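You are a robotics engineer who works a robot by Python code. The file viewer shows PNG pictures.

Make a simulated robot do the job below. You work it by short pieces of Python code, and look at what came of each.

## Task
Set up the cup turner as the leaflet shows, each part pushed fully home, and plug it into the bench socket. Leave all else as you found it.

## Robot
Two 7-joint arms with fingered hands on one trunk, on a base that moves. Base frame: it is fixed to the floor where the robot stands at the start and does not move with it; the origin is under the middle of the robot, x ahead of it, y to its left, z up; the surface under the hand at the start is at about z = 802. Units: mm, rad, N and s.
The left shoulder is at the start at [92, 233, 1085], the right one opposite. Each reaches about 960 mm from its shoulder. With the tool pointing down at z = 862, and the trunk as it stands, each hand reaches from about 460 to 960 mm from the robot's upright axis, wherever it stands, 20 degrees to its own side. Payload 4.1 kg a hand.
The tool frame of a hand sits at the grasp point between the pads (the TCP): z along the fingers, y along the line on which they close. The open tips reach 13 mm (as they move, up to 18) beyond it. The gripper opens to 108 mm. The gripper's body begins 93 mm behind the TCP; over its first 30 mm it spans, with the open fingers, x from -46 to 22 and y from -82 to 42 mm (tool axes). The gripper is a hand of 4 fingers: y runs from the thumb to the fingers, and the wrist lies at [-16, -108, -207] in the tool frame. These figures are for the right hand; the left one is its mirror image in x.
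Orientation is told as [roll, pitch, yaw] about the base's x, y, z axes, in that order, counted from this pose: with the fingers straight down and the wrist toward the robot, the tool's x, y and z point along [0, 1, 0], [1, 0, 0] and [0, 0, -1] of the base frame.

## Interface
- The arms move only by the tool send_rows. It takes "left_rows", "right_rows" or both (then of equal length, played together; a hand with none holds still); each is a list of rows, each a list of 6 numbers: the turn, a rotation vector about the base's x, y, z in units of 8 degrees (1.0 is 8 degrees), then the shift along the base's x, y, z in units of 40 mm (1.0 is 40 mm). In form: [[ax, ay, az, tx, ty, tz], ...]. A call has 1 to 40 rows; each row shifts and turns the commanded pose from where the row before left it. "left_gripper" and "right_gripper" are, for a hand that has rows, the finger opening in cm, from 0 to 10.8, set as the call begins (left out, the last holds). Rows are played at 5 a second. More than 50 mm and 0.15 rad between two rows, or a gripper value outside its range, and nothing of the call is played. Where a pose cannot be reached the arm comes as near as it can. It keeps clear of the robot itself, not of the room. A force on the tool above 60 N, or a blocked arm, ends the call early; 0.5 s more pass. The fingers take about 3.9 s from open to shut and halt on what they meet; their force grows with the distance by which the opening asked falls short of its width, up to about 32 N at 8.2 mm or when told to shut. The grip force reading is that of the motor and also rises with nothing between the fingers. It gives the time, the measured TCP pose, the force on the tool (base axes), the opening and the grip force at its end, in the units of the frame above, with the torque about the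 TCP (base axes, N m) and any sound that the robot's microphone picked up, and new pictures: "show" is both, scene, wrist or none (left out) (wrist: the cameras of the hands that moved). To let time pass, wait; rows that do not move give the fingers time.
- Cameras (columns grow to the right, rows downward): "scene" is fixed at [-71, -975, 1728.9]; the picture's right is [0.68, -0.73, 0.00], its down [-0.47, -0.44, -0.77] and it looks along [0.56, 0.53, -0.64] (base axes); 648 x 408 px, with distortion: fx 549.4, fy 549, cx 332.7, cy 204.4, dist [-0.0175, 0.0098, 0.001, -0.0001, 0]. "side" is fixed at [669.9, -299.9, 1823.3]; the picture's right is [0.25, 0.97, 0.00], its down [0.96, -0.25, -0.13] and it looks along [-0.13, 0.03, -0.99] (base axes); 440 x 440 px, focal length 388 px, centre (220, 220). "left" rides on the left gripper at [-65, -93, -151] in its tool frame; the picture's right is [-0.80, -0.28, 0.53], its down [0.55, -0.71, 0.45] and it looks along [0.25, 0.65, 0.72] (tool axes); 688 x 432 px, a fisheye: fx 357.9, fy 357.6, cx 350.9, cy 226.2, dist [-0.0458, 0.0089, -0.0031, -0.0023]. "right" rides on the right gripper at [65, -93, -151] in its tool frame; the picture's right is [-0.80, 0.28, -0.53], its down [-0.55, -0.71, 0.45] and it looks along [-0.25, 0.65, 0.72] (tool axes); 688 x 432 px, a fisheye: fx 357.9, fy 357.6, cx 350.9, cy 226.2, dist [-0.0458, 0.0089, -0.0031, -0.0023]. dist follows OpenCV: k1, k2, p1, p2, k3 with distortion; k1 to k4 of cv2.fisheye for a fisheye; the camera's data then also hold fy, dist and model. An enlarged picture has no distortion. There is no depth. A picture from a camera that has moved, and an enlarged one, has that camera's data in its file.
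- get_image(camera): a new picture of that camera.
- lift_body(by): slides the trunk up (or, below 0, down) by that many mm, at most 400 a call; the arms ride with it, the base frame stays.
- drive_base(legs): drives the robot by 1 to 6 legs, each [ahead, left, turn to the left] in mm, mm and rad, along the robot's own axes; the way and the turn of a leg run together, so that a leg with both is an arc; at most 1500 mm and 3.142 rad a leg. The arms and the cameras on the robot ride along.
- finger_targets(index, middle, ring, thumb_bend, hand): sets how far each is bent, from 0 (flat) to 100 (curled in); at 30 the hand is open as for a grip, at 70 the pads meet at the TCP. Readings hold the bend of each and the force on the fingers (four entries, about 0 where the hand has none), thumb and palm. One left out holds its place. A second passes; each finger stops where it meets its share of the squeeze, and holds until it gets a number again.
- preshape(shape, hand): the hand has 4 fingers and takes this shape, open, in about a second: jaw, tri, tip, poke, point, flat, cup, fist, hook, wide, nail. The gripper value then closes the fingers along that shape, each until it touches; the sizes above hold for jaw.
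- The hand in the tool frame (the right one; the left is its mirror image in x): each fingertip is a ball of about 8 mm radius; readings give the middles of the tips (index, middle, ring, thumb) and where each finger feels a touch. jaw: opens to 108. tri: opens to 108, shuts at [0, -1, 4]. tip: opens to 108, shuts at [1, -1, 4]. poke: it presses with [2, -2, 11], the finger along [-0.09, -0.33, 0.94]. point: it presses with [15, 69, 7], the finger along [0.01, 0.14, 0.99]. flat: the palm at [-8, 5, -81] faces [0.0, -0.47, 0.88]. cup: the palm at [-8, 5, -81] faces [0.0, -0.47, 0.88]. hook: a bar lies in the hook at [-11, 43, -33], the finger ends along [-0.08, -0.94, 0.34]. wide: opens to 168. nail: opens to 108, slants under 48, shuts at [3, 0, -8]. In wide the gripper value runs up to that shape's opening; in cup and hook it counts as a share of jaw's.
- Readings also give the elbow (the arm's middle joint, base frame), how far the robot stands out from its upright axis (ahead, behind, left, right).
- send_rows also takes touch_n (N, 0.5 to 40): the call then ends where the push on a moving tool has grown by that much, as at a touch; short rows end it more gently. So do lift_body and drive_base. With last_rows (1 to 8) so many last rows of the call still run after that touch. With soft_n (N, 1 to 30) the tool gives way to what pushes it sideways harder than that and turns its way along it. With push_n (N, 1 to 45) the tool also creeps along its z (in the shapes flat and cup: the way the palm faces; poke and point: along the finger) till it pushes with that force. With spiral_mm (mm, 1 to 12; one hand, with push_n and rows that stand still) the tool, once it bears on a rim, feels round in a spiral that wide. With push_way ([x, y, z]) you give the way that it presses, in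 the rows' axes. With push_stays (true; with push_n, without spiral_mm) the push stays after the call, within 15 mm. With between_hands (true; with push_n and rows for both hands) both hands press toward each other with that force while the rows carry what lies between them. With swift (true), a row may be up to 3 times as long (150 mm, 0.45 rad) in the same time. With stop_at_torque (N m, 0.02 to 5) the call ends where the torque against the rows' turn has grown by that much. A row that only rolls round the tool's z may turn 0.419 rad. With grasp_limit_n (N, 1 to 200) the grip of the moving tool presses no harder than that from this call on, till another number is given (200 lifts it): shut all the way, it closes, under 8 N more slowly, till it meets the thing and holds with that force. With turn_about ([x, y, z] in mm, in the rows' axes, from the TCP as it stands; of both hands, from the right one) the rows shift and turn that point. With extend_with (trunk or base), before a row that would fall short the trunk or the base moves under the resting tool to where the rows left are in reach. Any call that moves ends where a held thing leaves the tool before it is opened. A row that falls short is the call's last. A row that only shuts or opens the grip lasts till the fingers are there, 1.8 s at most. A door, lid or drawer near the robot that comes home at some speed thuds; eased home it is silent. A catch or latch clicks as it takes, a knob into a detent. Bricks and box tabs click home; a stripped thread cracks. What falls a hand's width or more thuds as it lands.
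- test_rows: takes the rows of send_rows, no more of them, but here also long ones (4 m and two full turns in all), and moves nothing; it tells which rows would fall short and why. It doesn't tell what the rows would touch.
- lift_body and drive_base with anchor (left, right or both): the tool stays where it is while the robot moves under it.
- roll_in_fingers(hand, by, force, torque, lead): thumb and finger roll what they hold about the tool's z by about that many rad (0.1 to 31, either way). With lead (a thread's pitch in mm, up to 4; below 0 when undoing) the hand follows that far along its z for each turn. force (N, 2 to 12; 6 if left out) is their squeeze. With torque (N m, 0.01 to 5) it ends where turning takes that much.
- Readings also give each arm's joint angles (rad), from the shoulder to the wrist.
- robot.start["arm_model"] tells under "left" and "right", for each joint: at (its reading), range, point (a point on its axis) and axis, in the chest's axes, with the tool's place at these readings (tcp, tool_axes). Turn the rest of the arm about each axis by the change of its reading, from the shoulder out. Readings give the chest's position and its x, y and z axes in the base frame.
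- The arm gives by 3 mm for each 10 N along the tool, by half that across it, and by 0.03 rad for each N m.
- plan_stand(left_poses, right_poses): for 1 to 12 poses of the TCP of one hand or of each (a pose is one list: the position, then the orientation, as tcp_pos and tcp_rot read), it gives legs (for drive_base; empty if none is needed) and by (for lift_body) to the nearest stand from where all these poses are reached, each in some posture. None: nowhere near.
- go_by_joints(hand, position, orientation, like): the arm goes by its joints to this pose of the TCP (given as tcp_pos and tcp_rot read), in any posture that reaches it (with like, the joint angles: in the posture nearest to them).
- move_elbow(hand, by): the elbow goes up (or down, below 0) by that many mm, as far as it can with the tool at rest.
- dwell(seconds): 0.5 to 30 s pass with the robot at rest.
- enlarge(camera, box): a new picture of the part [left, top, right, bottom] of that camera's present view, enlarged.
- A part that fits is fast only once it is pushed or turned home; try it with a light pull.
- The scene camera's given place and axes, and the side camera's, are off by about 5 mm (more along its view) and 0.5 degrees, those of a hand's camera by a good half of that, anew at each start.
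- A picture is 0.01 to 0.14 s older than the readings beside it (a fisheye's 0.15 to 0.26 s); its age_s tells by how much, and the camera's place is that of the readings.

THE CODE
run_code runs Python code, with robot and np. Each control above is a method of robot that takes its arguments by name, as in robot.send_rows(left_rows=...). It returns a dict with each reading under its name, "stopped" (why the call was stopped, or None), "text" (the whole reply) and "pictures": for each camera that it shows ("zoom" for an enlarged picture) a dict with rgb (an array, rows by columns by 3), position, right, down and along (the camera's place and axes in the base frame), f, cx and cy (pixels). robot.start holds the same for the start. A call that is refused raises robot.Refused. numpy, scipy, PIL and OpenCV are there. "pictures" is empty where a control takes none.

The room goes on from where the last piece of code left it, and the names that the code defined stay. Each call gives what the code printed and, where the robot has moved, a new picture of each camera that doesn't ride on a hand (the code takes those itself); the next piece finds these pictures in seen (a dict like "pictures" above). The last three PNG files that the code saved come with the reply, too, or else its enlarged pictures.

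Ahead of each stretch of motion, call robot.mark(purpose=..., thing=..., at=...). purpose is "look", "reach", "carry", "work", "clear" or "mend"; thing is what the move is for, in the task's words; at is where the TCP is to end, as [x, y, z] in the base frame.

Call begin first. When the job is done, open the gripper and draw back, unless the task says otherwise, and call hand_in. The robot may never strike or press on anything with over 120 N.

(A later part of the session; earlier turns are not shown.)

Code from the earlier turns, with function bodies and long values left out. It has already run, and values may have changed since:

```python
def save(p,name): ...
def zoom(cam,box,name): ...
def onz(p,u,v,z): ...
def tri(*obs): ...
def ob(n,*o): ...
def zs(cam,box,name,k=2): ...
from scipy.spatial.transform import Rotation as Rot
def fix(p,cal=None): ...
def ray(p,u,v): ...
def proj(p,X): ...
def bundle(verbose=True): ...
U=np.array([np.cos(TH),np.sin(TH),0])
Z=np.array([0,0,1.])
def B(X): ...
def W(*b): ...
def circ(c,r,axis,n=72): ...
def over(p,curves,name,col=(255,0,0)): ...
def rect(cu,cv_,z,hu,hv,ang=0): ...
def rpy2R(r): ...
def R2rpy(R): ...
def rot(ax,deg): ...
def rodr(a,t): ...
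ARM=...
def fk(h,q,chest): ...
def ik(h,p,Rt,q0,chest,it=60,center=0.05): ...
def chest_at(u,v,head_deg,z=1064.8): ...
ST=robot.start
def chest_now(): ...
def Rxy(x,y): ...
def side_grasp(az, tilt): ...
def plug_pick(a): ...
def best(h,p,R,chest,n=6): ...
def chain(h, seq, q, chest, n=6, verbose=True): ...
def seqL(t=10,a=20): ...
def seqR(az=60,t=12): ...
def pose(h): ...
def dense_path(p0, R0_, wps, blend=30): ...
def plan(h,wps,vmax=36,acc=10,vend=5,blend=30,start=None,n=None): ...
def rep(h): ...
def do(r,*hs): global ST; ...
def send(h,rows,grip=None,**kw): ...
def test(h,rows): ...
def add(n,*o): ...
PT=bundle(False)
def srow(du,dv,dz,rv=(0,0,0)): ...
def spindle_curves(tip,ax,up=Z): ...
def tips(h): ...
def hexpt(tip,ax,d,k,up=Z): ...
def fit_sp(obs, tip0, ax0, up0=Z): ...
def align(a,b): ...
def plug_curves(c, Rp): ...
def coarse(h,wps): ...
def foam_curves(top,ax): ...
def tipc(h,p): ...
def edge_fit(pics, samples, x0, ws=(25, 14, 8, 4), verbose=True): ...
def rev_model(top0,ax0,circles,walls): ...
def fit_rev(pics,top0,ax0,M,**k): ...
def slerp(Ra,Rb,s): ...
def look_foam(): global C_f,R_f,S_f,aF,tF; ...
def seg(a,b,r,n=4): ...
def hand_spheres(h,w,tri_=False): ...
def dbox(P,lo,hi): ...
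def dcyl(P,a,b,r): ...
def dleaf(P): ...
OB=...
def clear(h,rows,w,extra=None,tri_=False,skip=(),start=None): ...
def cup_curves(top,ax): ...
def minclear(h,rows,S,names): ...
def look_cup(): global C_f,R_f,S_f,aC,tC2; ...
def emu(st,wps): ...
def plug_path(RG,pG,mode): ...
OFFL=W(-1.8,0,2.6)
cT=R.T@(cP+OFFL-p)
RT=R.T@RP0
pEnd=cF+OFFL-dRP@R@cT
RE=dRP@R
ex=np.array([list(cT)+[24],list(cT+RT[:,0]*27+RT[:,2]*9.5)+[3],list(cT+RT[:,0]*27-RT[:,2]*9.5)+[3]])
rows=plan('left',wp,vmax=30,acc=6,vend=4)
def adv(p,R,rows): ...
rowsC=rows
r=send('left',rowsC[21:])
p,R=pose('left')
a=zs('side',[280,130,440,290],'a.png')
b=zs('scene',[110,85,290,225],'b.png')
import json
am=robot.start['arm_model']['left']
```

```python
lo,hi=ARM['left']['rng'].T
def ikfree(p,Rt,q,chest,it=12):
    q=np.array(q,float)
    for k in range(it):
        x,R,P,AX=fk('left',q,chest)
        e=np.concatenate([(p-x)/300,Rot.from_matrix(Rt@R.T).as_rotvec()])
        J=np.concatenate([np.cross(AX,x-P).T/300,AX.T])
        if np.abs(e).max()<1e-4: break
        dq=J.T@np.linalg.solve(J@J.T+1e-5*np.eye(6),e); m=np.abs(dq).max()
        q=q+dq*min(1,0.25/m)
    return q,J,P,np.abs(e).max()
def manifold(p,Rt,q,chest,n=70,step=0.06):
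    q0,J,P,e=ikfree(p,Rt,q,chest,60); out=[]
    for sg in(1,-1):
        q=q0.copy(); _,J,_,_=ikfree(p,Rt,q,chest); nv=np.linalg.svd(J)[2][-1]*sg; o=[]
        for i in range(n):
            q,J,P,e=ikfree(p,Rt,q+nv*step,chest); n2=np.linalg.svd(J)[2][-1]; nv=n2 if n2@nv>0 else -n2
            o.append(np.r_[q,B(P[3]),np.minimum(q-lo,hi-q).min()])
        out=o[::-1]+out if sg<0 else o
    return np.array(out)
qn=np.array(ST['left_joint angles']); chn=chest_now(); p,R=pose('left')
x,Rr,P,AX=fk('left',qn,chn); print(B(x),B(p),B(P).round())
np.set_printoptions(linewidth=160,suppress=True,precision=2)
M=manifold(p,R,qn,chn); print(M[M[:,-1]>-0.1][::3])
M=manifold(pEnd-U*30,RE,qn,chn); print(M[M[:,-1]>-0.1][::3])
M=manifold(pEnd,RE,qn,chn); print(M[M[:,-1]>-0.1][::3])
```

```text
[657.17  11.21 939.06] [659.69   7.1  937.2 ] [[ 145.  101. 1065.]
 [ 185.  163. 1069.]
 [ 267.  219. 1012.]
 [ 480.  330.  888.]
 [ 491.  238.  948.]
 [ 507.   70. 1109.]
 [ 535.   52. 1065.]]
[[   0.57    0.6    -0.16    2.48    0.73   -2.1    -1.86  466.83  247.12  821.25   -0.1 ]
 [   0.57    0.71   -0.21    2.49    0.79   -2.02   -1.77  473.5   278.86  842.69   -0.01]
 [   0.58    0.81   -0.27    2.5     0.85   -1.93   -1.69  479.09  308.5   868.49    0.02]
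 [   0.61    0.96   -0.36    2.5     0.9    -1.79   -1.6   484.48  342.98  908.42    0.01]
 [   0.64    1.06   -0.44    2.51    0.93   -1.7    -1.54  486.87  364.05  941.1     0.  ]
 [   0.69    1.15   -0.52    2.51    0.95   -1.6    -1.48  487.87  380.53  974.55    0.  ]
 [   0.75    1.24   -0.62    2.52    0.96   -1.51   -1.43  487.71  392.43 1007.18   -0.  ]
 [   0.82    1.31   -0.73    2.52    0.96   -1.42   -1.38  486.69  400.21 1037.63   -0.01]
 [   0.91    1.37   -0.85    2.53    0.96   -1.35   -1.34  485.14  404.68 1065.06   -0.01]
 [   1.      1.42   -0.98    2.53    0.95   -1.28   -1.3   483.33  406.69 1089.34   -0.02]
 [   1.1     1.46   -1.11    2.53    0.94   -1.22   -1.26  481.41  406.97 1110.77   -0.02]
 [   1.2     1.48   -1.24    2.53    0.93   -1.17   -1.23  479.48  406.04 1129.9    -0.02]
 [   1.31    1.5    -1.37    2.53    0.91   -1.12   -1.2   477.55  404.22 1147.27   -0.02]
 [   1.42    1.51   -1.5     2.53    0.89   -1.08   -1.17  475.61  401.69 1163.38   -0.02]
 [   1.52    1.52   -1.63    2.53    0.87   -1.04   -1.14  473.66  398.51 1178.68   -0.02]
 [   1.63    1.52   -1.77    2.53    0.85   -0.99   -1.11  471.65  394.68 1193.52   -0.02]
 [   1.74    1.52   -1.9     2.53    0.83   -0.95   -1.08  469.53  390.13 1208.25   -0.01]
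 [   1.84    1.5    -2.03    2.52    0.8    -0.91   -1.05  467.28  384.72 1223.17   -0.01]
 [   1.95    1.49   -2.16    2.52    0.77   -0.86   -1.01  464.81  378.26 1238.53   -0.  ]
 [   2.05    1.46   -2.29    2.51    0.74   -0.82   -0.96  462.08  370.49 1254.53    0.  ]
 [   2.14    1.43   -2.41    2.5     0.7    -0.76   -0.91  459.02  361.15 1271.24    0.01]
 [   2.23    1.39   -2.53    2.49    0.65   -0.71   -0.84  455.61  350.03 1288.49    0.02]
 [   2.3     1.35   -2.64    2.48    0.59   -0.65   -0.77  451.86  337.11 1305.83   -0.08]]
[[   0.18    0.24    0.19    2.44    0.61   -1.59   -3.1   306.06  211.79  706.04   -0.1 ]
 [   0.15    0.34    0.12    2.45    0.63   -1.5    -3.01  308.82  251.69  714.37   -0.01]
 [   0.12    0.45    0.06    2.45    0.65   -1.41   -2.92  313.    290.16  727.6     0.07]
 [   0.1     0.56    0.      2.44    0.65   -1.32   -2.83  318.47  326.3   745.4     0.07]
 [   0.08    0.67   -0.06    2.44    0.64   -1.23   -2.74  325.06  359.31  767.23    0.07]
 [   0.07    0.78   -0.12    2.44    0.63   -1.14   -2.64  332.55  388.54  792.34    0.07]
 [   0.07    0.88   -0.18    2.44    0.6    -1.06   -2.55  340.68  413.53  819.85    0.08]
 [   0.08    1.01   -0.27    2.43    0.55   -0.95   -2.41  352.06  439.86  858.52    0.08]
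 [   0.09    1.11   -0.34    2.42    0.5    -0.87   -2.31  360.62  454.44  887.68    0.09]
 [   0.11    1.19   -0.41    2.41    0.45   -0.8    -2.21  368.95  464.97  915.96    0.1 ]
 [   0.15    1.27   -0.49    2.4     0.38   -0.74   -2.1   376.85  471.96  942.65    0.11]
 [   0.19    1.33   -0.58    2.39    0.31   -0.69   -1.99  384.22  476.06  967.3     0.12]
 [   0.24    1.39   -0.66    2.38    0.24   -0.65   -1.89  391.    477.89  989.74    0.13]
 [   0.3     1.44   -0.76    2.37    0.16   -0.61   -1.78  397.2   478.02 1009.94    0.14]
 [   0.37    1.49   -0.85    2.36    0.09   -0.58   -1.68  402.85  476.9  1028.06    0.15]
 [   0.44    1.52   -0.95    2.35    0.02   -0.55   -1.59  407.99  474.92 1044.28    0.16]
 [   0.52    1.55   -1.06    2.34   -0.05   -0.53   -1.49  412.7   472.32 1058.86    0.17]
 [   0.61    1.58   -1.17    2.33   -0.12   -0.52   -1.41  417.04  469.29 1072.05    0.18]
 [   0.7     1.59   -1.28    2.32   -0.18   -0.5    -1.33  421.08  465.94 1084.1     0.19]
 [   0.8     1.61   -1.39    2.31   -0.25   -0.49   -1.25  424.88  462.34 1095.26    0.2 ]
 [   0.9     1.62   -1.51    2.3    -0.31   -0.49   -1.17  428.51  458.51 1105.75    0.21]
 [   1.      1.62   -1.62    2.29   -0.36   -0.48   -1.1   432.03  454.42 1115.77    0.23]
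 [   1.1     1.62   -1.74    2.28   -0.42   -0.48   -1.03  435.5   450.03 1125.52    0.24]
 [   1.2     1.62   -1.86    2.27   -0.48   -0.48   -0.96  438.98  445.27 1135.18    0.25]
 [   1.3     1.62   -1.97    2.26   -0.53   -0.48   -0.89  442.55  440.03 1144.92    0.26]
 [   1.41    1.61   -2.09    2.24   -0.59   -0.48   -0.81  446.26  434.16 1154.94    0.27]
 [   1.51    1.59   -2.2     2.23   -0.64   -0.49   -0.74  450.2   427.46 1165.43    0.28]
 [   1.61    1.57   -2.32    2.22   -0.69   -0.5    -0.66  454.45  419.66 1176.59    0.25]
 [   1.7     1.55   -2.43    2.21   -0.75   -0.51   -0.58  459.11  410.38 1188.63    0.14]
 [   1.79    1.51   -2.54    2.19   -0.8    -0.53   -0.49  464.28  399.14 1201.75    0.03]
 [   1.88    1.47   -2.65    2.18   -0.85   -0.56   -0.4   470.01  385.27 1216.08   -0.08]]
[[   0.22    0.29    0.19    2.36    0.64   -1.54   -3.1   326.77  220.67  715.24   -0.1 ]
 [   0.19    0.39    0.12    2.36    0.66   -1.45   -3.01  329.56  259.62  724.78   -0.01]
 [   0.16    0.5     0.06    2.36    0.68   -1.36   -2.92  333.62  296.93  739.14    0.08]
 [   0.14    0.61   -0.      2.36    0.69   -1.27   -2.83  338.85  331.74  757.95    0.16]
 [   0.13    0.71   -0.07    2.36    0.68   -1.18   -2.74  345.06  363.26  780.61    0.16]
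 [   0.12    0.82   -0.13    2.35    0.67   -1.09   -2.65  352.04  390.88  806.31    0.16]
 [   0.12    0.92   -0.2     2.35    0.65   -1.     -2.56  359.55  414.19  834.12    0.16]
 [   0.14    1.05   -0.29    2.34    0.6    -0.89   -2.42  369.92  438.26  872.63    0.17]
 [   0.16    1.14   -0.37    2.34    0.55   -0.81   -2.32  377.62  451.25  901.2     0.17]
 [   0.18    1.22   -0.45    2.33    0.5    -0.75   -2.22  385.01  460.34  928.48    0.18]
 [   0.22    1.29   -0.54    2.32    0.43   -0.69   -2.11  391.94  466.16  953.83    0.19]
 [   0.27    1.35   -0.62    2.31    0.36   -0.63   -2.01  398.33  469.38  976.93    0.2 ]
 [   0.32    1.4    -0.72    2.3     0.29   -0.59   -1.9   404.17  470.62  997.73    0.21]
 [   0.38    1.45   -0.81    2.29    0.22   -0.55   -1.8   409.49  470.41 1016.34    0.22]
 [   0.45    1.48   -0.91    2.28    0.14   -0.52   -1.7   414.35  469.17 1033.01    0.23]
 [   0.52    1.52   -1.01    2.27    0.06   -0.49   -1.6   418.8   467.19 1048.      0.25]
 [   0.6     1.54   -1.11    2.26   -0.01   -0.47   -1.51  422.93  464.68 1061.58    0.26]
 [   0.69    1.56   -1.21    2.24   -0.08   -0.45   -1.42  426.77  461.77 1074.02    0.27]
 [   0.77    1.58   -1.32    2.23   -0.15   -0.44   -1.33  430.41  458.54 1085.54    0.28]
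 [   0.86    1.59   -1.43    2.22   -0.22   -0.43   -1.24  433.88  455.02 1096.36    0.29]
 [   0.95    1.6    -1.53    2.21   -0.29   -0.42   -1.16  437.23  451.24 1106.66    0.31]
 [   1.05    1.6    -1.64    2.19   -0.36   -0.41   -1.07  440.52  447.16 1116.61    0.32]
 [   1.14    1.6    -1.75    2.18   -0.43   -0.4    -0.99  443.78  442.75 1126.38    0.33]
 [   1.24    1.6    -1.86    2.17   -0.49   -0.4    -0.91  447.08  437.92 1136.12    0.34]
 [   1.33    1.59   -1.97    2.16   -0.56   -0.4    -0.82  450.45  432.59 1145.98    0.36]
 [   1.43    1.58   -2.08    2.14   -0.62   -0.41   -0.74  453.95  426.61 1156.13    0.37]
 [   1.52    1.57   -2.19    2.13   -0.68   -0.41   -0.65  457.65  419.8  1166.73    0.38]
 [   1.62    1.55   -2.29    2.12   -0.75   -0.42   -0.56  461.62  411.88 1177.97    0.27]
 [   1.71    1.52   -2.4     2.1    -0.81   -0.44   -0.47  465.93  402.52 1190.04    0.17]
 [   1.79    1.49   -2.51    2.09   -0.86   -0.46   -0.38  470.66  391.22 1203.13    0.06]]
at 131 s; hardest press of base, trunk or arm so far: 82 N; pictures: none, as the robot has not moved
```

```python
p,R=pose('left'); x0,R0m,_,_=fk('left',qn,chn); dx=p-x0
S=np.vstack([hand_spheres('left',35,True),ex])
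def jpath(qT,verbose=True):
    out=[]
    for s in np.linspace(0,1,11):
        x,Rr,P,_=fk('left',qn+(qT-qn)*s,chn); x=x+dx*(1-s)
        Q=B(x+S[:,:3]@Rr.T); cl={n:float((f(Q)-S[:,3]).min()) for n,f in OB.items()}
        k=min(cl,key=cl.get); out.append((B(x+Rr@cT),B(P[3]),k,cl[k],cl['table']))
        if verbose: print('%.1f'%s,B(x+Rr@cT).round(),'elbow',B(P[3]).round(),{n:round(v) for n,v in cl.items() if v<70})
    return out
for tgt in (pEnd-U*35+Z*10,):
    M=manifold(tgt,RE,qn,chn); M=M[M[:,-1]>0.05]
    for ez in(980,1020,1060,1100):
        m=M[np.abs(M[:,9]-ez).argmin()]; print('target',B(tgt),m); jpath(m[:7])
```

```text
target [671.08  16.4  897.5 ] [  0.2    1.37  -0.59   2.42   0.31  -0.69  -1.95 386.12 478.82 980.88   0.1 ]
0.0 [671.  -3. 934.] elbow [480. 330. 888.] {'socket': 24}
0.1 [681.  -2. 931.] elbow [471. 349. 892.] {'socket': 13}
0.2 [689.  -2. 928.] elbow [462. 368. 898.] {'socket': 4}
0.3 [696.  -0. 926.] elbow [452. 385. 905.] {'socket': -4}
0.4 [702.   1. 924.] elbow [442. 402. 912.] {'socket': -10}
0.5 [705.   2. 921.] elbow [433. 417. 921.] {'table': 69, 'socket': -13}
0.6 [705.   3. 919.] elbow [423. 432. 931.] {'table': 63, 'socket': -14}
0.7 [703.   3. 916.] elbow [413. 445. 942.] {'table': 58, 'socket': -12}
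0.8 [697.   3. 911.] elbow [404. 458. 954.] {'table': 52, 'socket': -6}
0.9 [688.   3. 906.] elbow [395. 469. 967.] {'table': 45, 'socket': 3}
1.0 [676.   2. 899.] elbow [386. 479. 981.] {'table': 38, 'socket': 16}
target [671.08  16.4  897.5 ] [   0.32    1.48   -0.77    2.4     0.16   -0.61   -1.75  397.9   479.65 1023.08    0.12]
0.0 [671.  -3. 934.] elbow [480. 330. 888.] {'socket': 24}
0.1 [683.  -3. 934.] elbow [473. 350. 897.] {'socket': 11}
0.2 [694.  -2. 934.] elbow [466. 369. 907.] {'socket': -1}
0.3 [702.  -2. 933.] elbow [459. 387. 918.] {'socket': -10}
0.4 [709.  -1. 933.] elbow [451. 404. 930.] {'socket': -15}
0.5 [712.  -0. 932.] elbow [442. 420. 944.] {'socket': -14}
0.6 [712.  -0. 929.] elbow [434. 434. 958.] {'socket': -16}
0.7 [709.  -0. 925.] elbow [425. 448. 973.] {'table': 66, 'socket': -18}
0.8 [702.   0. 919.] elbow [416. 460. 989.] {'table': 58, 'socket': -11}
0.9 [691.   1. 910.] elbow [ 407.  470. 1006.] {'table': 49, 'socket': 0}
1.0 [676.   2. 899.] elbow [ 398.  480. 1023.] {'table': 38, 'socket': 16}
target [671.08  16.4  897.5 ] [   0.5     1.56   -1.01    2.37   -0.     -0.55   -1.53  409.02  475.04 1061.35    0.14]
0.0 [671.  -3. 934.] elbow [480. 330. 888.] {'socket': 24}
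0.1 [685.  -5. 938.] elbow [477. 349. 902.] {'socket': 8}
0.2 [698.  -7. 941.] elbow [473. 367. 917.] {'socket': -5}
0.3 [708.  -9. 944.] elbow [468. 384. 933.] {'socket': -8}
0.4 [715.  -9. 945.] elbow [462. 401. 949.] {'socket': -13}
0.5 [718. -10. 945.] elbow [456. 416. 966.] {'socket': -15}
0.6 [718. -10. 943.] elbow [448. 430. 984.] {'socket': -17}
0.7 [714. -10. 937.] elbow [ 439.  443. 1003.] {'socket': -16}
0.8 [706.  -8. 928.] elbow [ 430.  455. 1022.] {'table': 66, 'socket': -12}
0.9 [693.  -4. 915.] elbow [ 420.  466. 1041.] {'table': 53, 'socket': -2}
1.0 [676.   2. 899.] elbow [ 409.  475. 1061.] {'table': 38, 'socket': 16}
target [671.08  16.4  897.5 ] [   0.77    1.62   -1.35    2.34   -0.2    -0.51   -1.29  420.35  465.59 1098.25    0.17]
0.0 [671.  -3. 934.] elbow [480. 330. 888.] {'socket': 24}
0.1 [687. -11. 943.] elbow [483. 346. 908.] {'socket': 7}
0.2 [700. -18. 950.] elbow [483. 361. 929.] {'motor': 66, 'socket': 1}
0.3 [711. -24. 957.] elbow [482. 376. 950.] {'motor': 61, 'socket': -1}
0.4 [718. -28. 961.] elbow [479. 390. 972.] {'motor': 59, 'socket': 0}
0.5 [721. -30. 962.] elbow [474. 405. 993.] {'motor': 60, 'socket': -5}
0.6 [721. -30. 959.] elbow [ 468.  418. 1015.] {'motor': 63, 'socket': -6}
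0.7 [716. -28. 951.] elbow [ 459.  431. 1036.] {'motor': 67, 'socket': -8}
0.8 [707. -23. 939.] elbow [ 448.  443. 1057.] {'motor': 70, 'socket': -9}
0.9 [694. -13. 921.] elbow [ 435.  455. 1078.] {'table': 58, 'socket': -2}
1.0 [676.   2. 899.] elbow [ 420.  466. 1098.] {'table': 38, 'socket': 16}
at 131 s; hardest press of base, trunk or arm so far: 82 N; pictures: none, as the robot has not moved
```

```python
res=[]
for du in(-55,-70,-85,-100):
  for dv in(-20,0,20):
    for dz in(10,40,70,100):
        tgt=pEnd+W(du,dv,dz); M=manifold(tgt,RE,np.array([0.5,1.56,-1.01,2.37,0,-.55,-1.53]),chn,n=30,step=0.1); M=M[M[:,-1]>0.0]
        if not len(M): continue
        for ez in(1000,1050,1100,1150,1190):
            m=M[np.abs(M[:,9]-ez).argmin()]
            if abs(m[9]-ez)>15: continue
            o=jpath(m[:7],False); w=min(o,key=lambda t:t[3])
            res.append((round(w[3]),w[2],du,dv,dz,ez,round(m[-1],2),m[:7].round(2).tolist()))
for t in sorted(res,key=lambda t:-(min(t[0],22)+100*min(t[6],0.15)))[:30]: print(t)
```

```text
(14, 'socket', -55, 20, 40, 1190, np.float64(0.17), [1.72, 1.73, -2.38, 2.35, -0.57, -0.44, -0.83])
(13, 'socket', -55, 0, 40, 1190, np.float64(0.15), [1.7, 1.67, -2.35, 2.36, -0.51, -0.51, -0.86])
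(16, 'socket', -55, 20, 70, 1190, np.float64(0.1), [1.72, 1.79, -2.29, 2.41, -0.34, -0.42, -1.05])
(15, 'socket', -70, 20, 40, 1190, np.float64(0.11), [1.77, 1.74, -2.45, 2.39, -0.59, -0.48, -0.84])
(10, 'socket', -55, -20, 10, 1150, np.float64(0.16), [1.36, 1.59, -2.03, 2.36, -0.44, -0.59, -0.96])
(11, 'motor', -55, -20, 40, 1190, np.float64(0.14), [1.69, 1.6, -2.32, 2.38, -0.45, -0.57, -0.88])
(16, 'socket', -55, 0, 70, 1190, np.float64(0.09), [1.7, 1.73, -2.26, 2.42, -0.3, -0.48, -1.05])
(16, 'socket', -55, -20, 70, 1190, np.float64(0.08), [1.68, 1.67, -2.22, 2.43, -0.26, -0.54, -1.06])
(14, 'socket', -70, 0, 40, 1190, np.float64(0.1), [1.7, 1.68, -2.36, 2.41, -0.51, -0.55, -0.89])
(18, 'socket', -70, 20, 70, 1190, np.float64(0.06), [1.76, 1.81, -2.36, 2.45, -0.36, -0.45, -1.06])
(16, 'socket', -85, 20, 40, 1190, np.float64(0.08), [1.76, 1.75, -2.46, 2.44, -0.58, -0.51, -0.87])
(8, 'socket', -55, 0, 10, 1150, np.float64(0.16), [1.31, 1.65, -1.99, 2.35, -0.49, -0.53, -0.95])
(19, 'socket', -55, 20, 100, 1190, np.float64(0.04), [1.78, 1.84, -2.26, 2.47, -0.1, -0.42, -1.26])
(19, 'socket', -55, -20, 100, 1190, np.float64(0.03), [1.67, 1.72, -2.11, 2.49, -0.05, -0.54, -1.23])
(19, 'socket', -55, 0, 100, 1190, np.float64(0.03), [1.69, 1.78, -2.15, 2.48, -0.07, -0.48, -1.25])
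(11, 'socket', -70, -20, 10, 1150, np.float64(0.11), [1.36, 1.59, -2.04, 2.4, -0.45, -0.64, -0.98])
(22, 'socket', -70, 0, 100, 1190, np.float64(0.0), [1.87, 1.78, -2.35, 2.51, -0.14, -0.5, -1.19])
(22, 'socket', -70, 20, 100, 1190, np.float64(0.0), [1.89, 1.86, -2.39, 2.51, -0.13, -0.44, -1.25])
(16, 'socket', -85, 0, 40, 1190, np.float64(0.06), [1.75, 1.68, -2.44, 2.45, -0.53, -0.59, -0.88])
(6, 'socket', -55, 20, 10, 1150, np.float64(0.18), [1.25, 1.71, -1.94, 2.34, -0.55, -0.47, -0.91])
(11, 'socket', -55, 20, 10, 1190, np.float64(0.1), [1.73, 1.65, -2.47, 2.29, -0.76, -0.5, -0.64])
(21, 'socket', -70, -20, 100, 1190, np.float64(0.0), [1.84, 1.71, -2.31, 2.51, -0.13, -0.56, -1.15])
(9, 'socket', -70, 0, 10, 1150, np.float64(0.12), [1.3, 1.66, -2.0, 2.39, -0.5, -0.57, -0.96])
(17, 'socket', -70, 0, 70, 1190, np.float64(0.04), [1.69, 1.74, -2.26, 2.47, -0.3, -0.52, -1.07])
(19, 'socket', -85, 20, 70, 1190, np.float64(0.02), [1.81, 1.82, -2.43, 2.5, -0.37, -0.48, -1.06])
(11, 'socket', -55, -20, 40, 1150, np.float64(0.09), [1.28, 1.64, -1.85, 2.42, -0.25, -0.58, -1.14])
(10, 'socket', -55, 0, 40, 1150, np.float64(0.1), [1.23, 1.7, -1.82, 2.41, -0.3, -0.52, -1.12])
(11, 'motor', -70, -20, 40, 1190, np.float64(0.09), [1.68, 1.61, -2.33, 2.42, -0.45, -0.61, -0.91])
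(17, 'socket', -70, -20, 70, 1190, np.float64(0.03), [1.67, 1.68, -2.22, 2.48, -0.26, -0.58, -1.07])
(7, 'socket', -70, 20, 10, 1150, np.float64(0.13), [1.23, 1.72, -1.95, 2.38, -0.56, -0.51, -0.93])
at 131 s; hardest press of base, trunk or arm so far: 82 N; pictures: none, as the robot has not moved
```

```python
def sim(q,chs,poses_,every=3):
    for i,(c_,(p_,R_)) in enumerate(zip(chs,poses_)):
        q,J,P,e=ikfree(p_-dx,R_,q,c_,30)
        if i%every==0 or i==len(chs)-1: print(i,q.round(2),'elbow',B(P[3]).round(),'wrist',B(P[5]).round())
    return q
hd=np.array([np.cos(-0.688),np.sin(-0.688),0])
for lift,back,alift in((50,120,0),(50,0,250)):
    print('---',lift,back,alift)
    p1_=p+Z*lift; chs=[(chn[0]+Z*lift+(-hd*back+Z*alift)*s,chn[1]) for s in np.linspace(0,1,10)]
    q1=sim(qn,chs,[(p1_,R)]*10)
    M=manifold(p1_-dx,R,q1,chs[-1]); M=M[M[:,-1]>0.0]; print(M[::6])
    ps_=[(p1_+(pEnd-U*30-p1_)*s,Rot.from_rotvec(Rot.from_matrix(RE@R.T).as_rotvec()*s).as_matrix()@R) for s in np.linspace(0,1,10)]
    sim(q1,[chs[-1]]*10,ps_)
    m=M[np.abs(M[:,9]-1180).argmin()]; print('elbow up'); sim(m[:7],[chs[-1]]*10,ps_)
```

```text
--- 50 120 0
0 [ 0.59  0.89 -0.3   2.51  0.89 -1.86 -1.64] elbow [481. 330. 939.] wrist [ 508.   69. 1159.]
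3 [ 0.64  0.87 -0.34  2.38  0.86 -1.81 -1.71] elbow [455. 330. 944.] wrist [ 508.   69. 1159.]
6 [ 0.7   0.85 -0.37  2.25  0.84 -1.76 -1.77] elbow [430. 329. 950.] wrist [ 508.   69. 1159.]
9 [ 0.76  0.82 -0.4   2.12  0.83 -1.71 -1.83] elbow [405. 326. 958.] wrist [ 508.   69. 1159.]
[[   0.72    0.44   -0.11    2.07    0.53   -1.99   -2.16  376.65  214.5   880.07    0.02]
 [   0.72    0.63   -0.25    2.1     0.69   -1.87   -1.98  392.47  274.01  911.06    0.14]
 [   0.77    0.85   -0.43    2.12    0.84   -1.68   -1.8   406.31  333.75  966.73    0.33]
 [   0.85    1.03   -0.62    2.14    0.93   -1.51   -1.68  412.75  370.03 1024.73    0.38]
 [   0.99    1.17   -0.84    2.15    0.99   -1.34   -1.57  414.41  390.59 1083.12    0.36]
 [   1.16    1.26   -1.09    2.16    1.02   -1.19   -1.49  412.84  398.34 1135.61    0.36]
 [   1.35    1.32   -1.35    2.16    1.03   -1.06   -1.41  409.45  397.53 1181.17    0.35]
 [   1.55    1.34   -1.61    2.17    1.02   -0.94   -1.34  404.92  390.87 1221.77    0.35]
 [   1.75    1.33   -1.88    2.16    1.01   -0.82   -1.26  399.32  379.13 1259.85    0.35]
 [   1.93    1.29   -2.13    2.16    0.97   -0.7    -1.17  392.38  361.71 1297.08    0.36]
 [   2.1     1.23   -2.38    2.14    0.91   -0.56   -1.04  383.91  337.79 1333.16    0.19]]
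0 [ 0.76  0.82 -0.4   2.12  0.83 -1.71 -1.83] elbow [405. 326. 958.] wrist [ 508.   69. 1159.]
3 [ 0.59  0.86 -0.42  2.15  0.7  -1.44 -2.04] elbow [369. 367. 928.] wrist [ 499.  101. 1099.]
6 [ 0.43  0.89 -0.42  2.13  0.61 -1.14 -2.28] elbow [332. 400. 906.] wrist [ 500.  133. 1037.]
9 [ 0.32  0.91 -0.44  2.04  0.6  -0.81 -2.54] elbow [303. 425. 896.] wrist [511. 166. 974.]
elbow up
0 [ 1.35  1.32 -1.35  2.16  1.03 -1.06 -1.41] elbow [ 409.  398. 1181.] wrist [ 508.   69. 1159.]
3 [ 1.19  1.36 -1.38  2.18  0.7  -0.87 -1.48] elbow [ 397.  423. 1150.] wrist [ 499.  101. 1099.]
6 [ 1.    1.36 -1.37  2.11  0.36 -0.64 -1.52] elbow [ 382.  443. 1114.] wrist [ 500.  134. 1037.]
9 [ 0.78  1.32 -1.26  1.95  0.01 -0.39 -1.54] elbow [ 366.  457. 1067.] wrist [511. 166. 974.]
--- 50 0 250
0 [ 0.59  0.89 -0.3   2.51  0.89 -1.86 -1.64] elbow [481. 330. 939.] wrist [ 508.   69. 1159.]
3 [ 0.41  0.85 -0.42  2.47  0.65 -1.7  -1.72] elbow [435. 348. 976.] wrist [ 508.   69. 1159.]
6 [ 0.26  0.81 -0.52  2.37  0.45 -1.52 -1.79] elbow [ 389.  358. 1024.] wrist [ 508.   69. 1159.]
9 [ 0.16  0.75 -0.59  2.21  0.29 -1.32 -1.83] elbow [ 349.  359. 1080.] wrist [ 508.   69. 1159.]
[[   0.16   -0.3     0.21    2.14   -0.09   -1.62   -3.    208.97   32.78 1006.93    0.  ]
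 [   0.09   -0.11    0.04    2.15    0.01   -1.61   -2.78  217.57  101.81  989.07    0.23]
 [   0.06    0.09   -0.11    2.17    0.11   -1.57   -2.55  236.51  174.3   985.94    0.34]
 [   0.06    0.3    -0.26    2.19    0.19   -1.51   -2.32  265.14  244.2   999.42    0.33]
 [   0.08    0.51   -0.4     2.2     0.25   -1.43   -2.09  301.43  305.46 1029.1     0.31]
 [   0.14    0.71   -0.56    2.21    0.29   -1.33   -1.87  342.07  352.85 1071.99    0.3 ]
 [   0.26    0.92   -0.78    2.22    0.3    -1.22   -1.62  389.37  386.72 1131.33    0.29]
 [   0.39    1.05   -0.99    2.22    0.28   -1.13   -1.43  425.56  398.24 1182.72    0.29]
 [   0.56    1.15   -1.22    2.22    0.25   -1.05   -1.24  455.99  397.5  1229.87    0.29]
 [   0.74    1.21   -1.46    2.22    0.2    -0.98   -1.07  481.13  388.39 1271.79    0.3 ]
 [   0.93    1.23   -1.7     2.21    0.14   -0.92   -0.91  502.31  373.2  1309.5     0.3 ]
 [   1.12    1.22   -1.94    2.19    0.07   -0.88   -0.74  520.64  352.5  1344.49    0.32]
 [   1.3     1.18   -2.17    2.17   -0.01   -0.83   -0.55  536.69  325.73 1377.82    0.34]
 [   1.46    1.12   -2.39    2.15   -0.1    -0.8    -0.35  550.24  291.8  1409.62    0.18]]
0 [ 0.16  0.75 -0.59  2.21  0.29 -1.32 -1.83] elbow [ 349.  359. 1080.] wrist [ 508.   69. 1159.]
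3 [ 0.05  0.78 -0.63  2.11  0.15 -0.97 -1.99] elbow [ 316.  386. 1081.] wrist [ 499.  101. 1099.]
6 [-0.02  0.79 -0.65  1.94  0.03 -0.61 -2.13] elbow [ 293.  398. 1080.] wrist [ 500.  133. 1037.]
9 [-0.04  0.75 -0.64  1.72 -0.07 -0.24 -2.26] elbow [ 281.  393. 1072.] wrist [511. 166. 974.]
elbow up
0 [ 0.39  1.05 -0.99  2.22  0.28 -1.13 -1.43] elbow [ 426.  398. 1183.] wrist [ 508.   69. 1159.]
3 [ 0.28  1.05 -1.01  2.09  0.01 -0.85 -1.52] elbow [ 394.  415. 1167.] wrist [ 499.  101. 1099.]
6 [ 0.16  1.   -0.96  1.88 -0.27 -0.54 -1.57] elbow [ 360.  421. 1142.] wrist [ 500.  134. 1037.]
9 [ 0.02  0.84 -0.75  1.62 -0.58 -0.15 -1.64] elbow [ 310.  405. 1095.] wrist [511. 166. 974.]
at 131 s; hardest press of base, trunk or arm so far: 82 N; pictures: none, as the robot has not moved
```

```python
for tot in (180,210,240):
    c_=(chn[0]+Z*tot,chn[1]); p1_=p+Z*45
    q1=ikfree(p1_-dx,R,qn,(chn[0]+Z*120,chn[1]),30)[0]; q1=ikfree(p1_-dx,R,q1,c_,30)[0]
    ps_=[(p1_+(pEnd-U*30-p1_)*s,Rot.from_rotvec(Rot.from_matrix(RE@R.T).as_rotvec()*s).as_matrix()@R) for s in np.linspace(0,1,10)]+[(pEnd,RE)]
    print(tot); q2=sim(q1,[c_]*11,ps_,every=5)
    M=manifold(pEnd-dx,RE,q2,c_); M=M[M[:,-1]>0]; print('lowest',M[M[:,9].argmin()])
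robot.mark(purpose='mend',thing='plug',at=list(map(float,p+Z*45)))
r=do(robot.lift_body(by=45),'left')
```

```text
180
0 [ 0.31  0.82 -0.48  2.41  0.51 -1.59 -1.77] elbow [405. 355. 998.] wrist [ 508.   69. 1154.]
5 [ 0.06  0.88 -0.52  2.29  0.26 -1.01 -2.11] elbow [331. 411. 992.] wrist [ 498.  123. 1055.]
10 [ 0.02  0.93 -0.57  2.01  0.23 -0.49 -2.36] elbow [ 325.  426. 1002.] wrist [541. 166. 974.]
lowest [ -0.06   0.59  -0.22   2.07   0.56  -0.76  -2.97 262.32 355.33 921.16   0.03]
210
0 [ 0.26  0.8  -0.51  2.37  0.45 -1.52 -1.79] elbow [ 389.  357. 1016.] wrist [ 508.   69. 1154.]
5 [ 0.03  0.86 -0.56  2.22  0.21 -0.94 -2.11] elbow [ 322.  409. 1014.] wrist [ 498.  123. 1055.]
10 [ 0.02  0.9  -0.61  1.93  0.16 -0.42 -2.34] elbow [ 321.  419. 1023.] wrist [541. 166. 974.]
lowest [ -0.07   0.57  -0.25   2.     0.55  -0.69  -3.   256.77 352.69 948.21   0.  ]
240
0 [ 0.22  0.78 -0.54  2.32  0.39 -1.45 -1.81] elbow [ 374.  359. 1036.] wrist [ 508.   69. 1154.]
5 [ 0.02  0.84 -0.59  2.15  0.16 -0.87 -2.1 ] elbow [ 313.  406. 1037.] wrist [ 498.  123. 1055.]
10 [ 0.02  0.86 -0.64  1.84  0.1  -0.35 -2.31] elbow [ 317.  410. 1042.] wrist [541. 166. 974.]
lowest [ -0.07   0.59  -0.31   1.92   0.53  -0.59  -2.99 257.58 355.49 980.     0.01]
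left bench [661.1   7.8 982.1] rot rel RD [  96.   -29.  -142.5] F [-0.3 -1.3 -2.4] T [ 0.11 -0.01 -0.04] w 34.4 gf 14.8 ff [7.1, 8.5, 0.1, 0.1, 13.2, 0.0] 
   q [0.585, 0.892, -0.298, 2.513, 0.885, -1.862, -1.644] elbow [479. 327. 934.] tips [[-10.6, 23.8, 4.0], [8.9, 26.5, 5.1], [26.4, -3.7, -70.4], [1.4, -26.9, 3.4]] stopped None t 132.3
   >> left_touch: [[-10.1, 19.5, 4.6], [8.5, 22.1, 4.8], -, [0.8, -20.1, 2.0]] | hardest press of base, trunk or arm so far: 82 N | stops so far: 1
at 132 s; hardest press of base, trunk or arm so far: 82 N; pictures: scene, side
```

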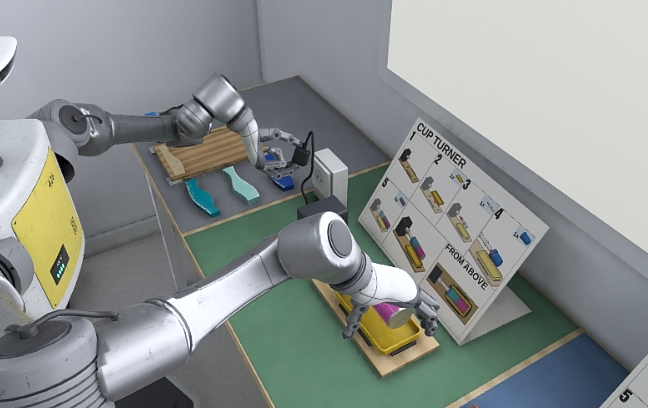

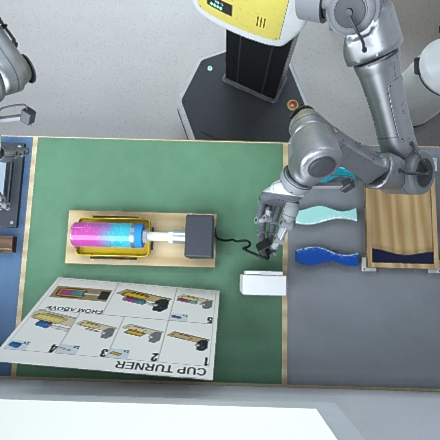

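```python
b=zs('scene',[235,115,385,240],'b.png'); a=zs('side',[205,205,305,305],'a.png')
ch=chest_now(); qr=np.array(ST['right_joint angles']); pr,Rr_=pose('right')
cam=np.array(fix(b)['position']); hole=(PT['hole+']+PT['hole-'])/2
def dl(P):
    Q=np.vstack([np.linspace(P[i],P[i+1],20) for i in range(len(P)-1)]); o=[]
    for t in (hole,hole-U*50):
        d=(t-cam)/np.linalg.norm(t-cam); o.append(np.linalg.norm(np.cross(Q-cam,d),axis=1).min().round())
    return o
x,Rx,P,_=fk('right',qr,ch); print('now',dl(np.vstack([P,x])))
for L in(165,195,230):
    c_=(ch[0]+Z*L,ch[1])
    x2,_,P,_=fk('right',qr,c_); print(L,'ride',dl(np.vstack([P,x2])))
    q,e,ea,m,P=ik('right',x,Rx,qr,c_); print('   anchored',dl(np.vstack([P,x])),q.round(2),m,B(P[3]).round(),B(ST['right_elbow']).round())
```

```text
now [np.float64(81.0), np.float64(74.0)]
165 ride [np.float64(30.0), np.float64(48.0)]
   anchored [np.float64(81.0), np.float64(74.0)] [ 1.24  1.18 -1.41  1.98  0.84 -1.01  1.26] 0.535582322881754 [ 124. -640. 1292.] [ 109. -602. 1304.]
195 ride [np.float64(43.0), np.float64(64.0)]
   anchored [np.float64(81.0), np.float64(74.0)] [ 1.18  1.15 -1.41  1.95  0.77 -0.99  1.28] 0.5608979839151267 [ 126. -639. 1302.] [ 109. -602. 1304.]
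230 ride [np.float64(58.0), np.float64(79.0)]
   anchored [np.float64(81.0), np.float64(74.0)] [ 1.11  1.12 -1.4   1.91  0.7  -0.97  1.29] 0.599174711752186 [ 127. -637. 1312.] [ 109. -602. 1304.]
at 132 s; hardest press of base, trunk or arm so far: 82 N; pictures: b.png, a.png
```

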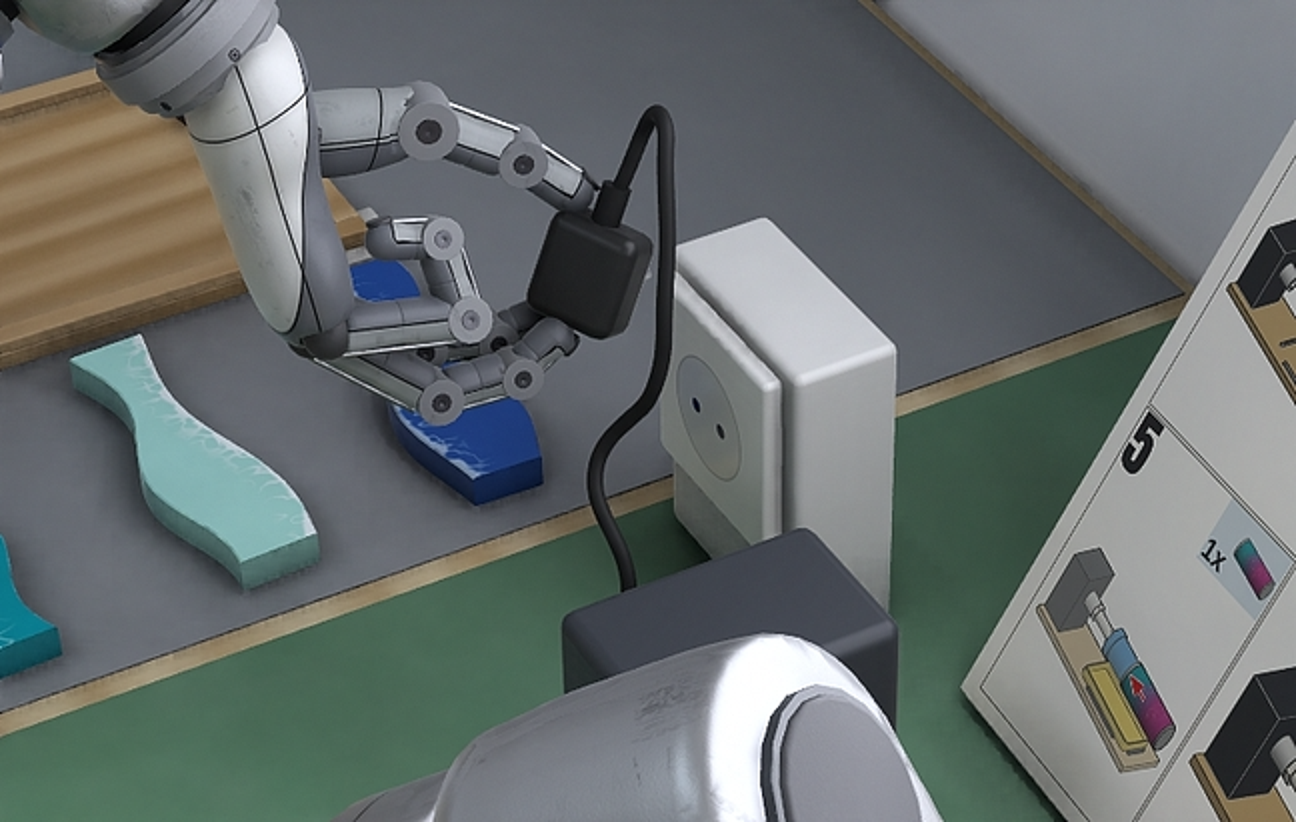

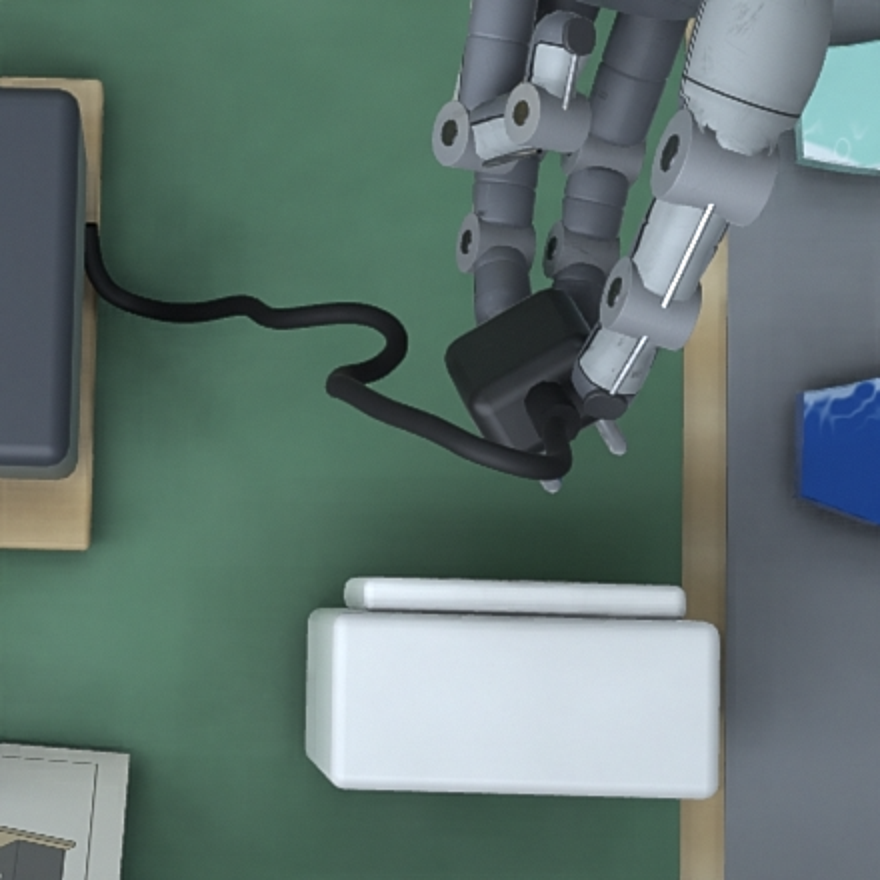

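```python
p,R=pose('left')
robot.mark(purpose='mend',thing='plug',at=list(map(float,p)))
r=do(robot.lift_body(by=185,anchor='both'),'left','right')
c=zs('left',[290,190,470,370],'c.png')
```

```text
left bench [660.7   7.4 982.4] rot rel RD [  96.   -29.  -142.4] F [-0.6  0.1 -3. ] T [ 0.1   0.06 -0.02] w 35.4 gf 15.0 ff [7.6, 7.3, 0.0, 0.0, 12.8, 0.0] 
   q [0.232, 0.794, -0.541, 2.337, 0.403, -1.466, -1.796] elbow [ 378.  360. 1033.] tips [[-10.6, 23.8, 4.0], [7.4, 27.0, 3.4], [26.4, -3.7, -70.4], [1.4, -26.9, 3.4]] stopped None t 135.8
right bench [ 545.9 -534.9 1029.4] rot rel RD [ -0.4  -0.1 -19.8] F [-0.3  0.1  0.2] T [ 0.03  0.01 -0.03] w 105.2 gf 0.2 ff [0.0, 0.0, 0.1, 0.1, 0.0, 0.1] 
   q [1.571, 1.166, -1.944, 1.955, 0.75, -0.749, 1.539] elbow [ 147. -624. 1389.] tips [[9.0, 60.9, 4.2], [-10.3, 62.1, 4.1], [-28.3, 61.5, 0.9], [-7.4, -60.8, 1.6]] stopped None t 135.8
   >> left_touch: [[-8.6, 18.8, 4.3], [9.8, 20.8, 4.1], -, [1.3, -20.7, 2.6]] | hardest press of base, trunk or arm so far: 82 N | stops so far: 1
at 136 s; hardest press of base, trunk or arm so far: 82 N; pictures: scene, side, c.png
```

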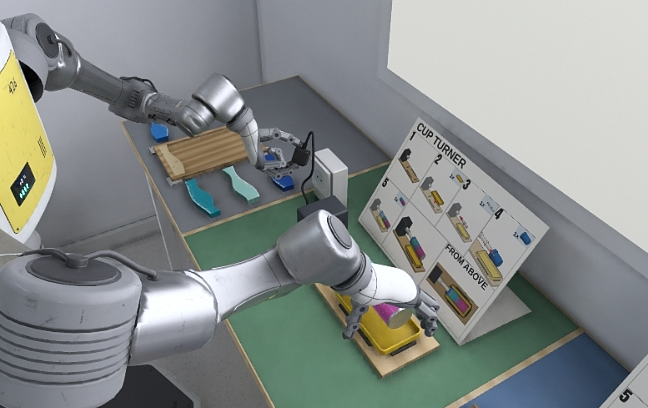

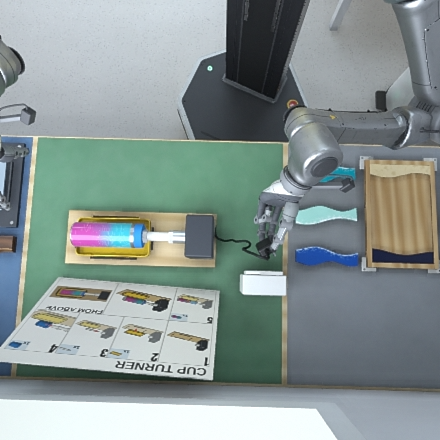

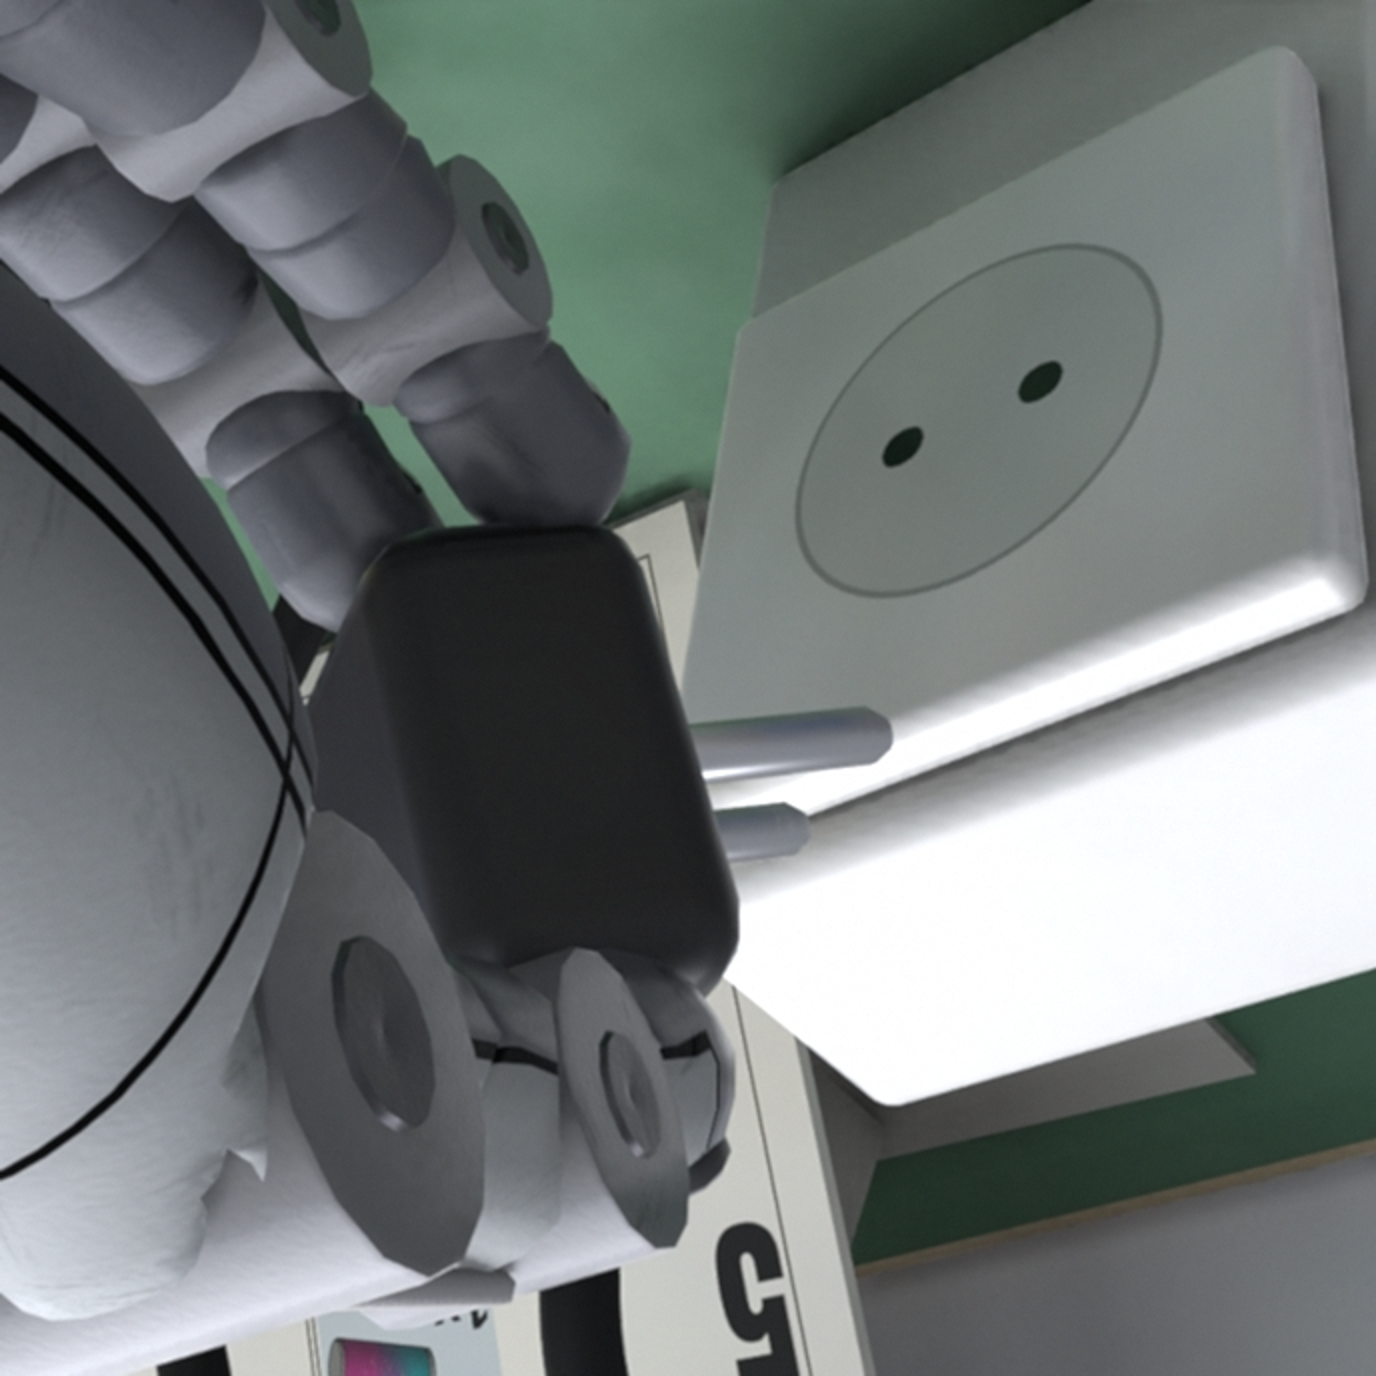

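```python
def bx_(lo_,hi_):
    lo_,hi_=np.array(lo_,float),np.array(hi_,float)
    return lambda P: np.linalg.norm(np.maximum(np.maximum(lo_-P,P-hi_),0),axis=1)
OB['waves']=bx_((440,62,790),(740,240,813)); OB['woodtray']=bx_((410,235,790),(750,450,830))
p,R=pose('left'); qn=np.array(ST['left_joint angles']); chn=chest_now(); dx=p-fk('left',qn,chn)[0]
rows=plan('left',[(pEnd-U*42+Z*10,RE),(pEnd-U*30,RE)],vmax=24,acc=6,vend=4,blend=20)
clear('left',rows,35,extra=ex,tri_=True); t=test('left',rows)
ps_=[adv(p,R,rows[:i+1]) for i in range(len(rows))]; q2=sim(qn,[chn]*len(ps_),ps_)
low=[]; q=qn
for pp,RR in ps_[::3]+ps_[-1:]:
    q=ikfree(pp-dx,RR,q,chn,40)[0]; M=manifold(pp-dx,RR,q,chn); M=M[M[:,-1]>0]; low.append(M[M[:,9].argmin(),7:10].round().tolist())
print('lowest possible elbow',low)
if 'every row is in reach' in t['text'] and min(l[2] for l in low)>905:
    robot.mark(purpose='carry',thing='plug',at=list(map(float,pEnd-U*30)))
    r=send('left',rows)
    a=zs('side',[226,220,300,294],'a.png'); b=zs('scene',[260,140,368,208],'b.png'); c=zs('left',[310,210,450,350],'c.png')
    p,R=pose('left'); print(B(p+R@cT-OFFL))
    over(a,plug_curves(p+R@cT-OFFL,R@RT),'a.png'); over(b,plug_curves(p+R@cT-OFFL,R@RT)+[circ(PT['hole+'],2.6,U),circ(PT['hole-'],2.6,U)],'b.png')
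```

```text
14 {'table': (28, 13, [-9, 43, -38]), 'socket': (11, 13, [-4, 3, 40]), 'waves': (21, 13, [0, 22, -92])}
14 every row is in reach
left fingertips at the last pose, as now bent (base frame): [[662.0, -174.0, 863.0], [647.0, -183.0, 863.0], [593.0, -124.0, 887.0], [654.0, -171.0, 914.0]]
0 [ 0.22  0.8  -0.55  2.33  0.39 -1.45 -1.81] elbow [ 378.  361. 1031.] wrist [ 507.   70. 1150.]
3 [ 0.12  0.83 -0.57  2.29  0.28 -1.22 -1.93] elbow [ 348.  385. 1030.] wrist [ 498.   91. 1111.]
6 [ 0.01  0.86 -0.59  2.2   0.15 -0.89 -2.09] elbow [ 315.  409. 1032.] wrist [ 492.  122. 1058.]
9 [-0.06  0.87 -0.6   2.06  0.06 -0.57 -2.22] elbow [ 294.  422. 1033.] wrist [ 495.  151. 1007.]
12 [-0.05  0.86 -0.61  1.95  0.04 -0.4  -2.29] elbow [ 293.  419. 1030.] wrist [508. 164. 976.]
13 [-0.05  0.85 -0.61  1.94  0.04 -0.4  -2.29] elbow [ 295.  418. 1030.] wrist [511. 164. 973.]
lowest possible elbow [[268.0, 147.0, 923.0], [228.0, 152.0, 916.0], [195.0, 204.0, 914.0], [205.0, 319.0, 944.0], [227.0, 357.0, 966.0], [230.0, 356.0, 966.0]]
left bench [676.2  17.2 887. ] rot rel RD [-108.5   51.1  101.9] F [-0.9  0.8 -0.1] T [0.03 0.03 0.01] w 34.9 gf 14.8 ff [6.8, 7.0, 0.1, 0.1, 13.6, 0.0] 
   q [-0.045, 0.859, -0.616, 1.932, 0.04, -0.384, -2.279] elbow [ 295.  419. 1031.] tips [[-10.0, 23.4, 3.9], [7.4, 27.0, 3.4], [26.4, -3.7, -70.4], [2.0, -27.3, 2.7]] stopped None t 139.4
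   >> left_touch: [[-10.1, 18.7, 4.9], [9.9, 21.8, 4.0], -, [1.1, -21.4, 2.3]] | left joints allow a turn about the tool's z of: [3.491, -6.283] | hardest press of base, trunk or arm so far: 82 N | stops so far: 1
[682.96   2.89 885.87]
at 139 s; hardest press of base, trunk or arm so far: 82 N; pictures: scene, side, c.png, a.png, b.png
```

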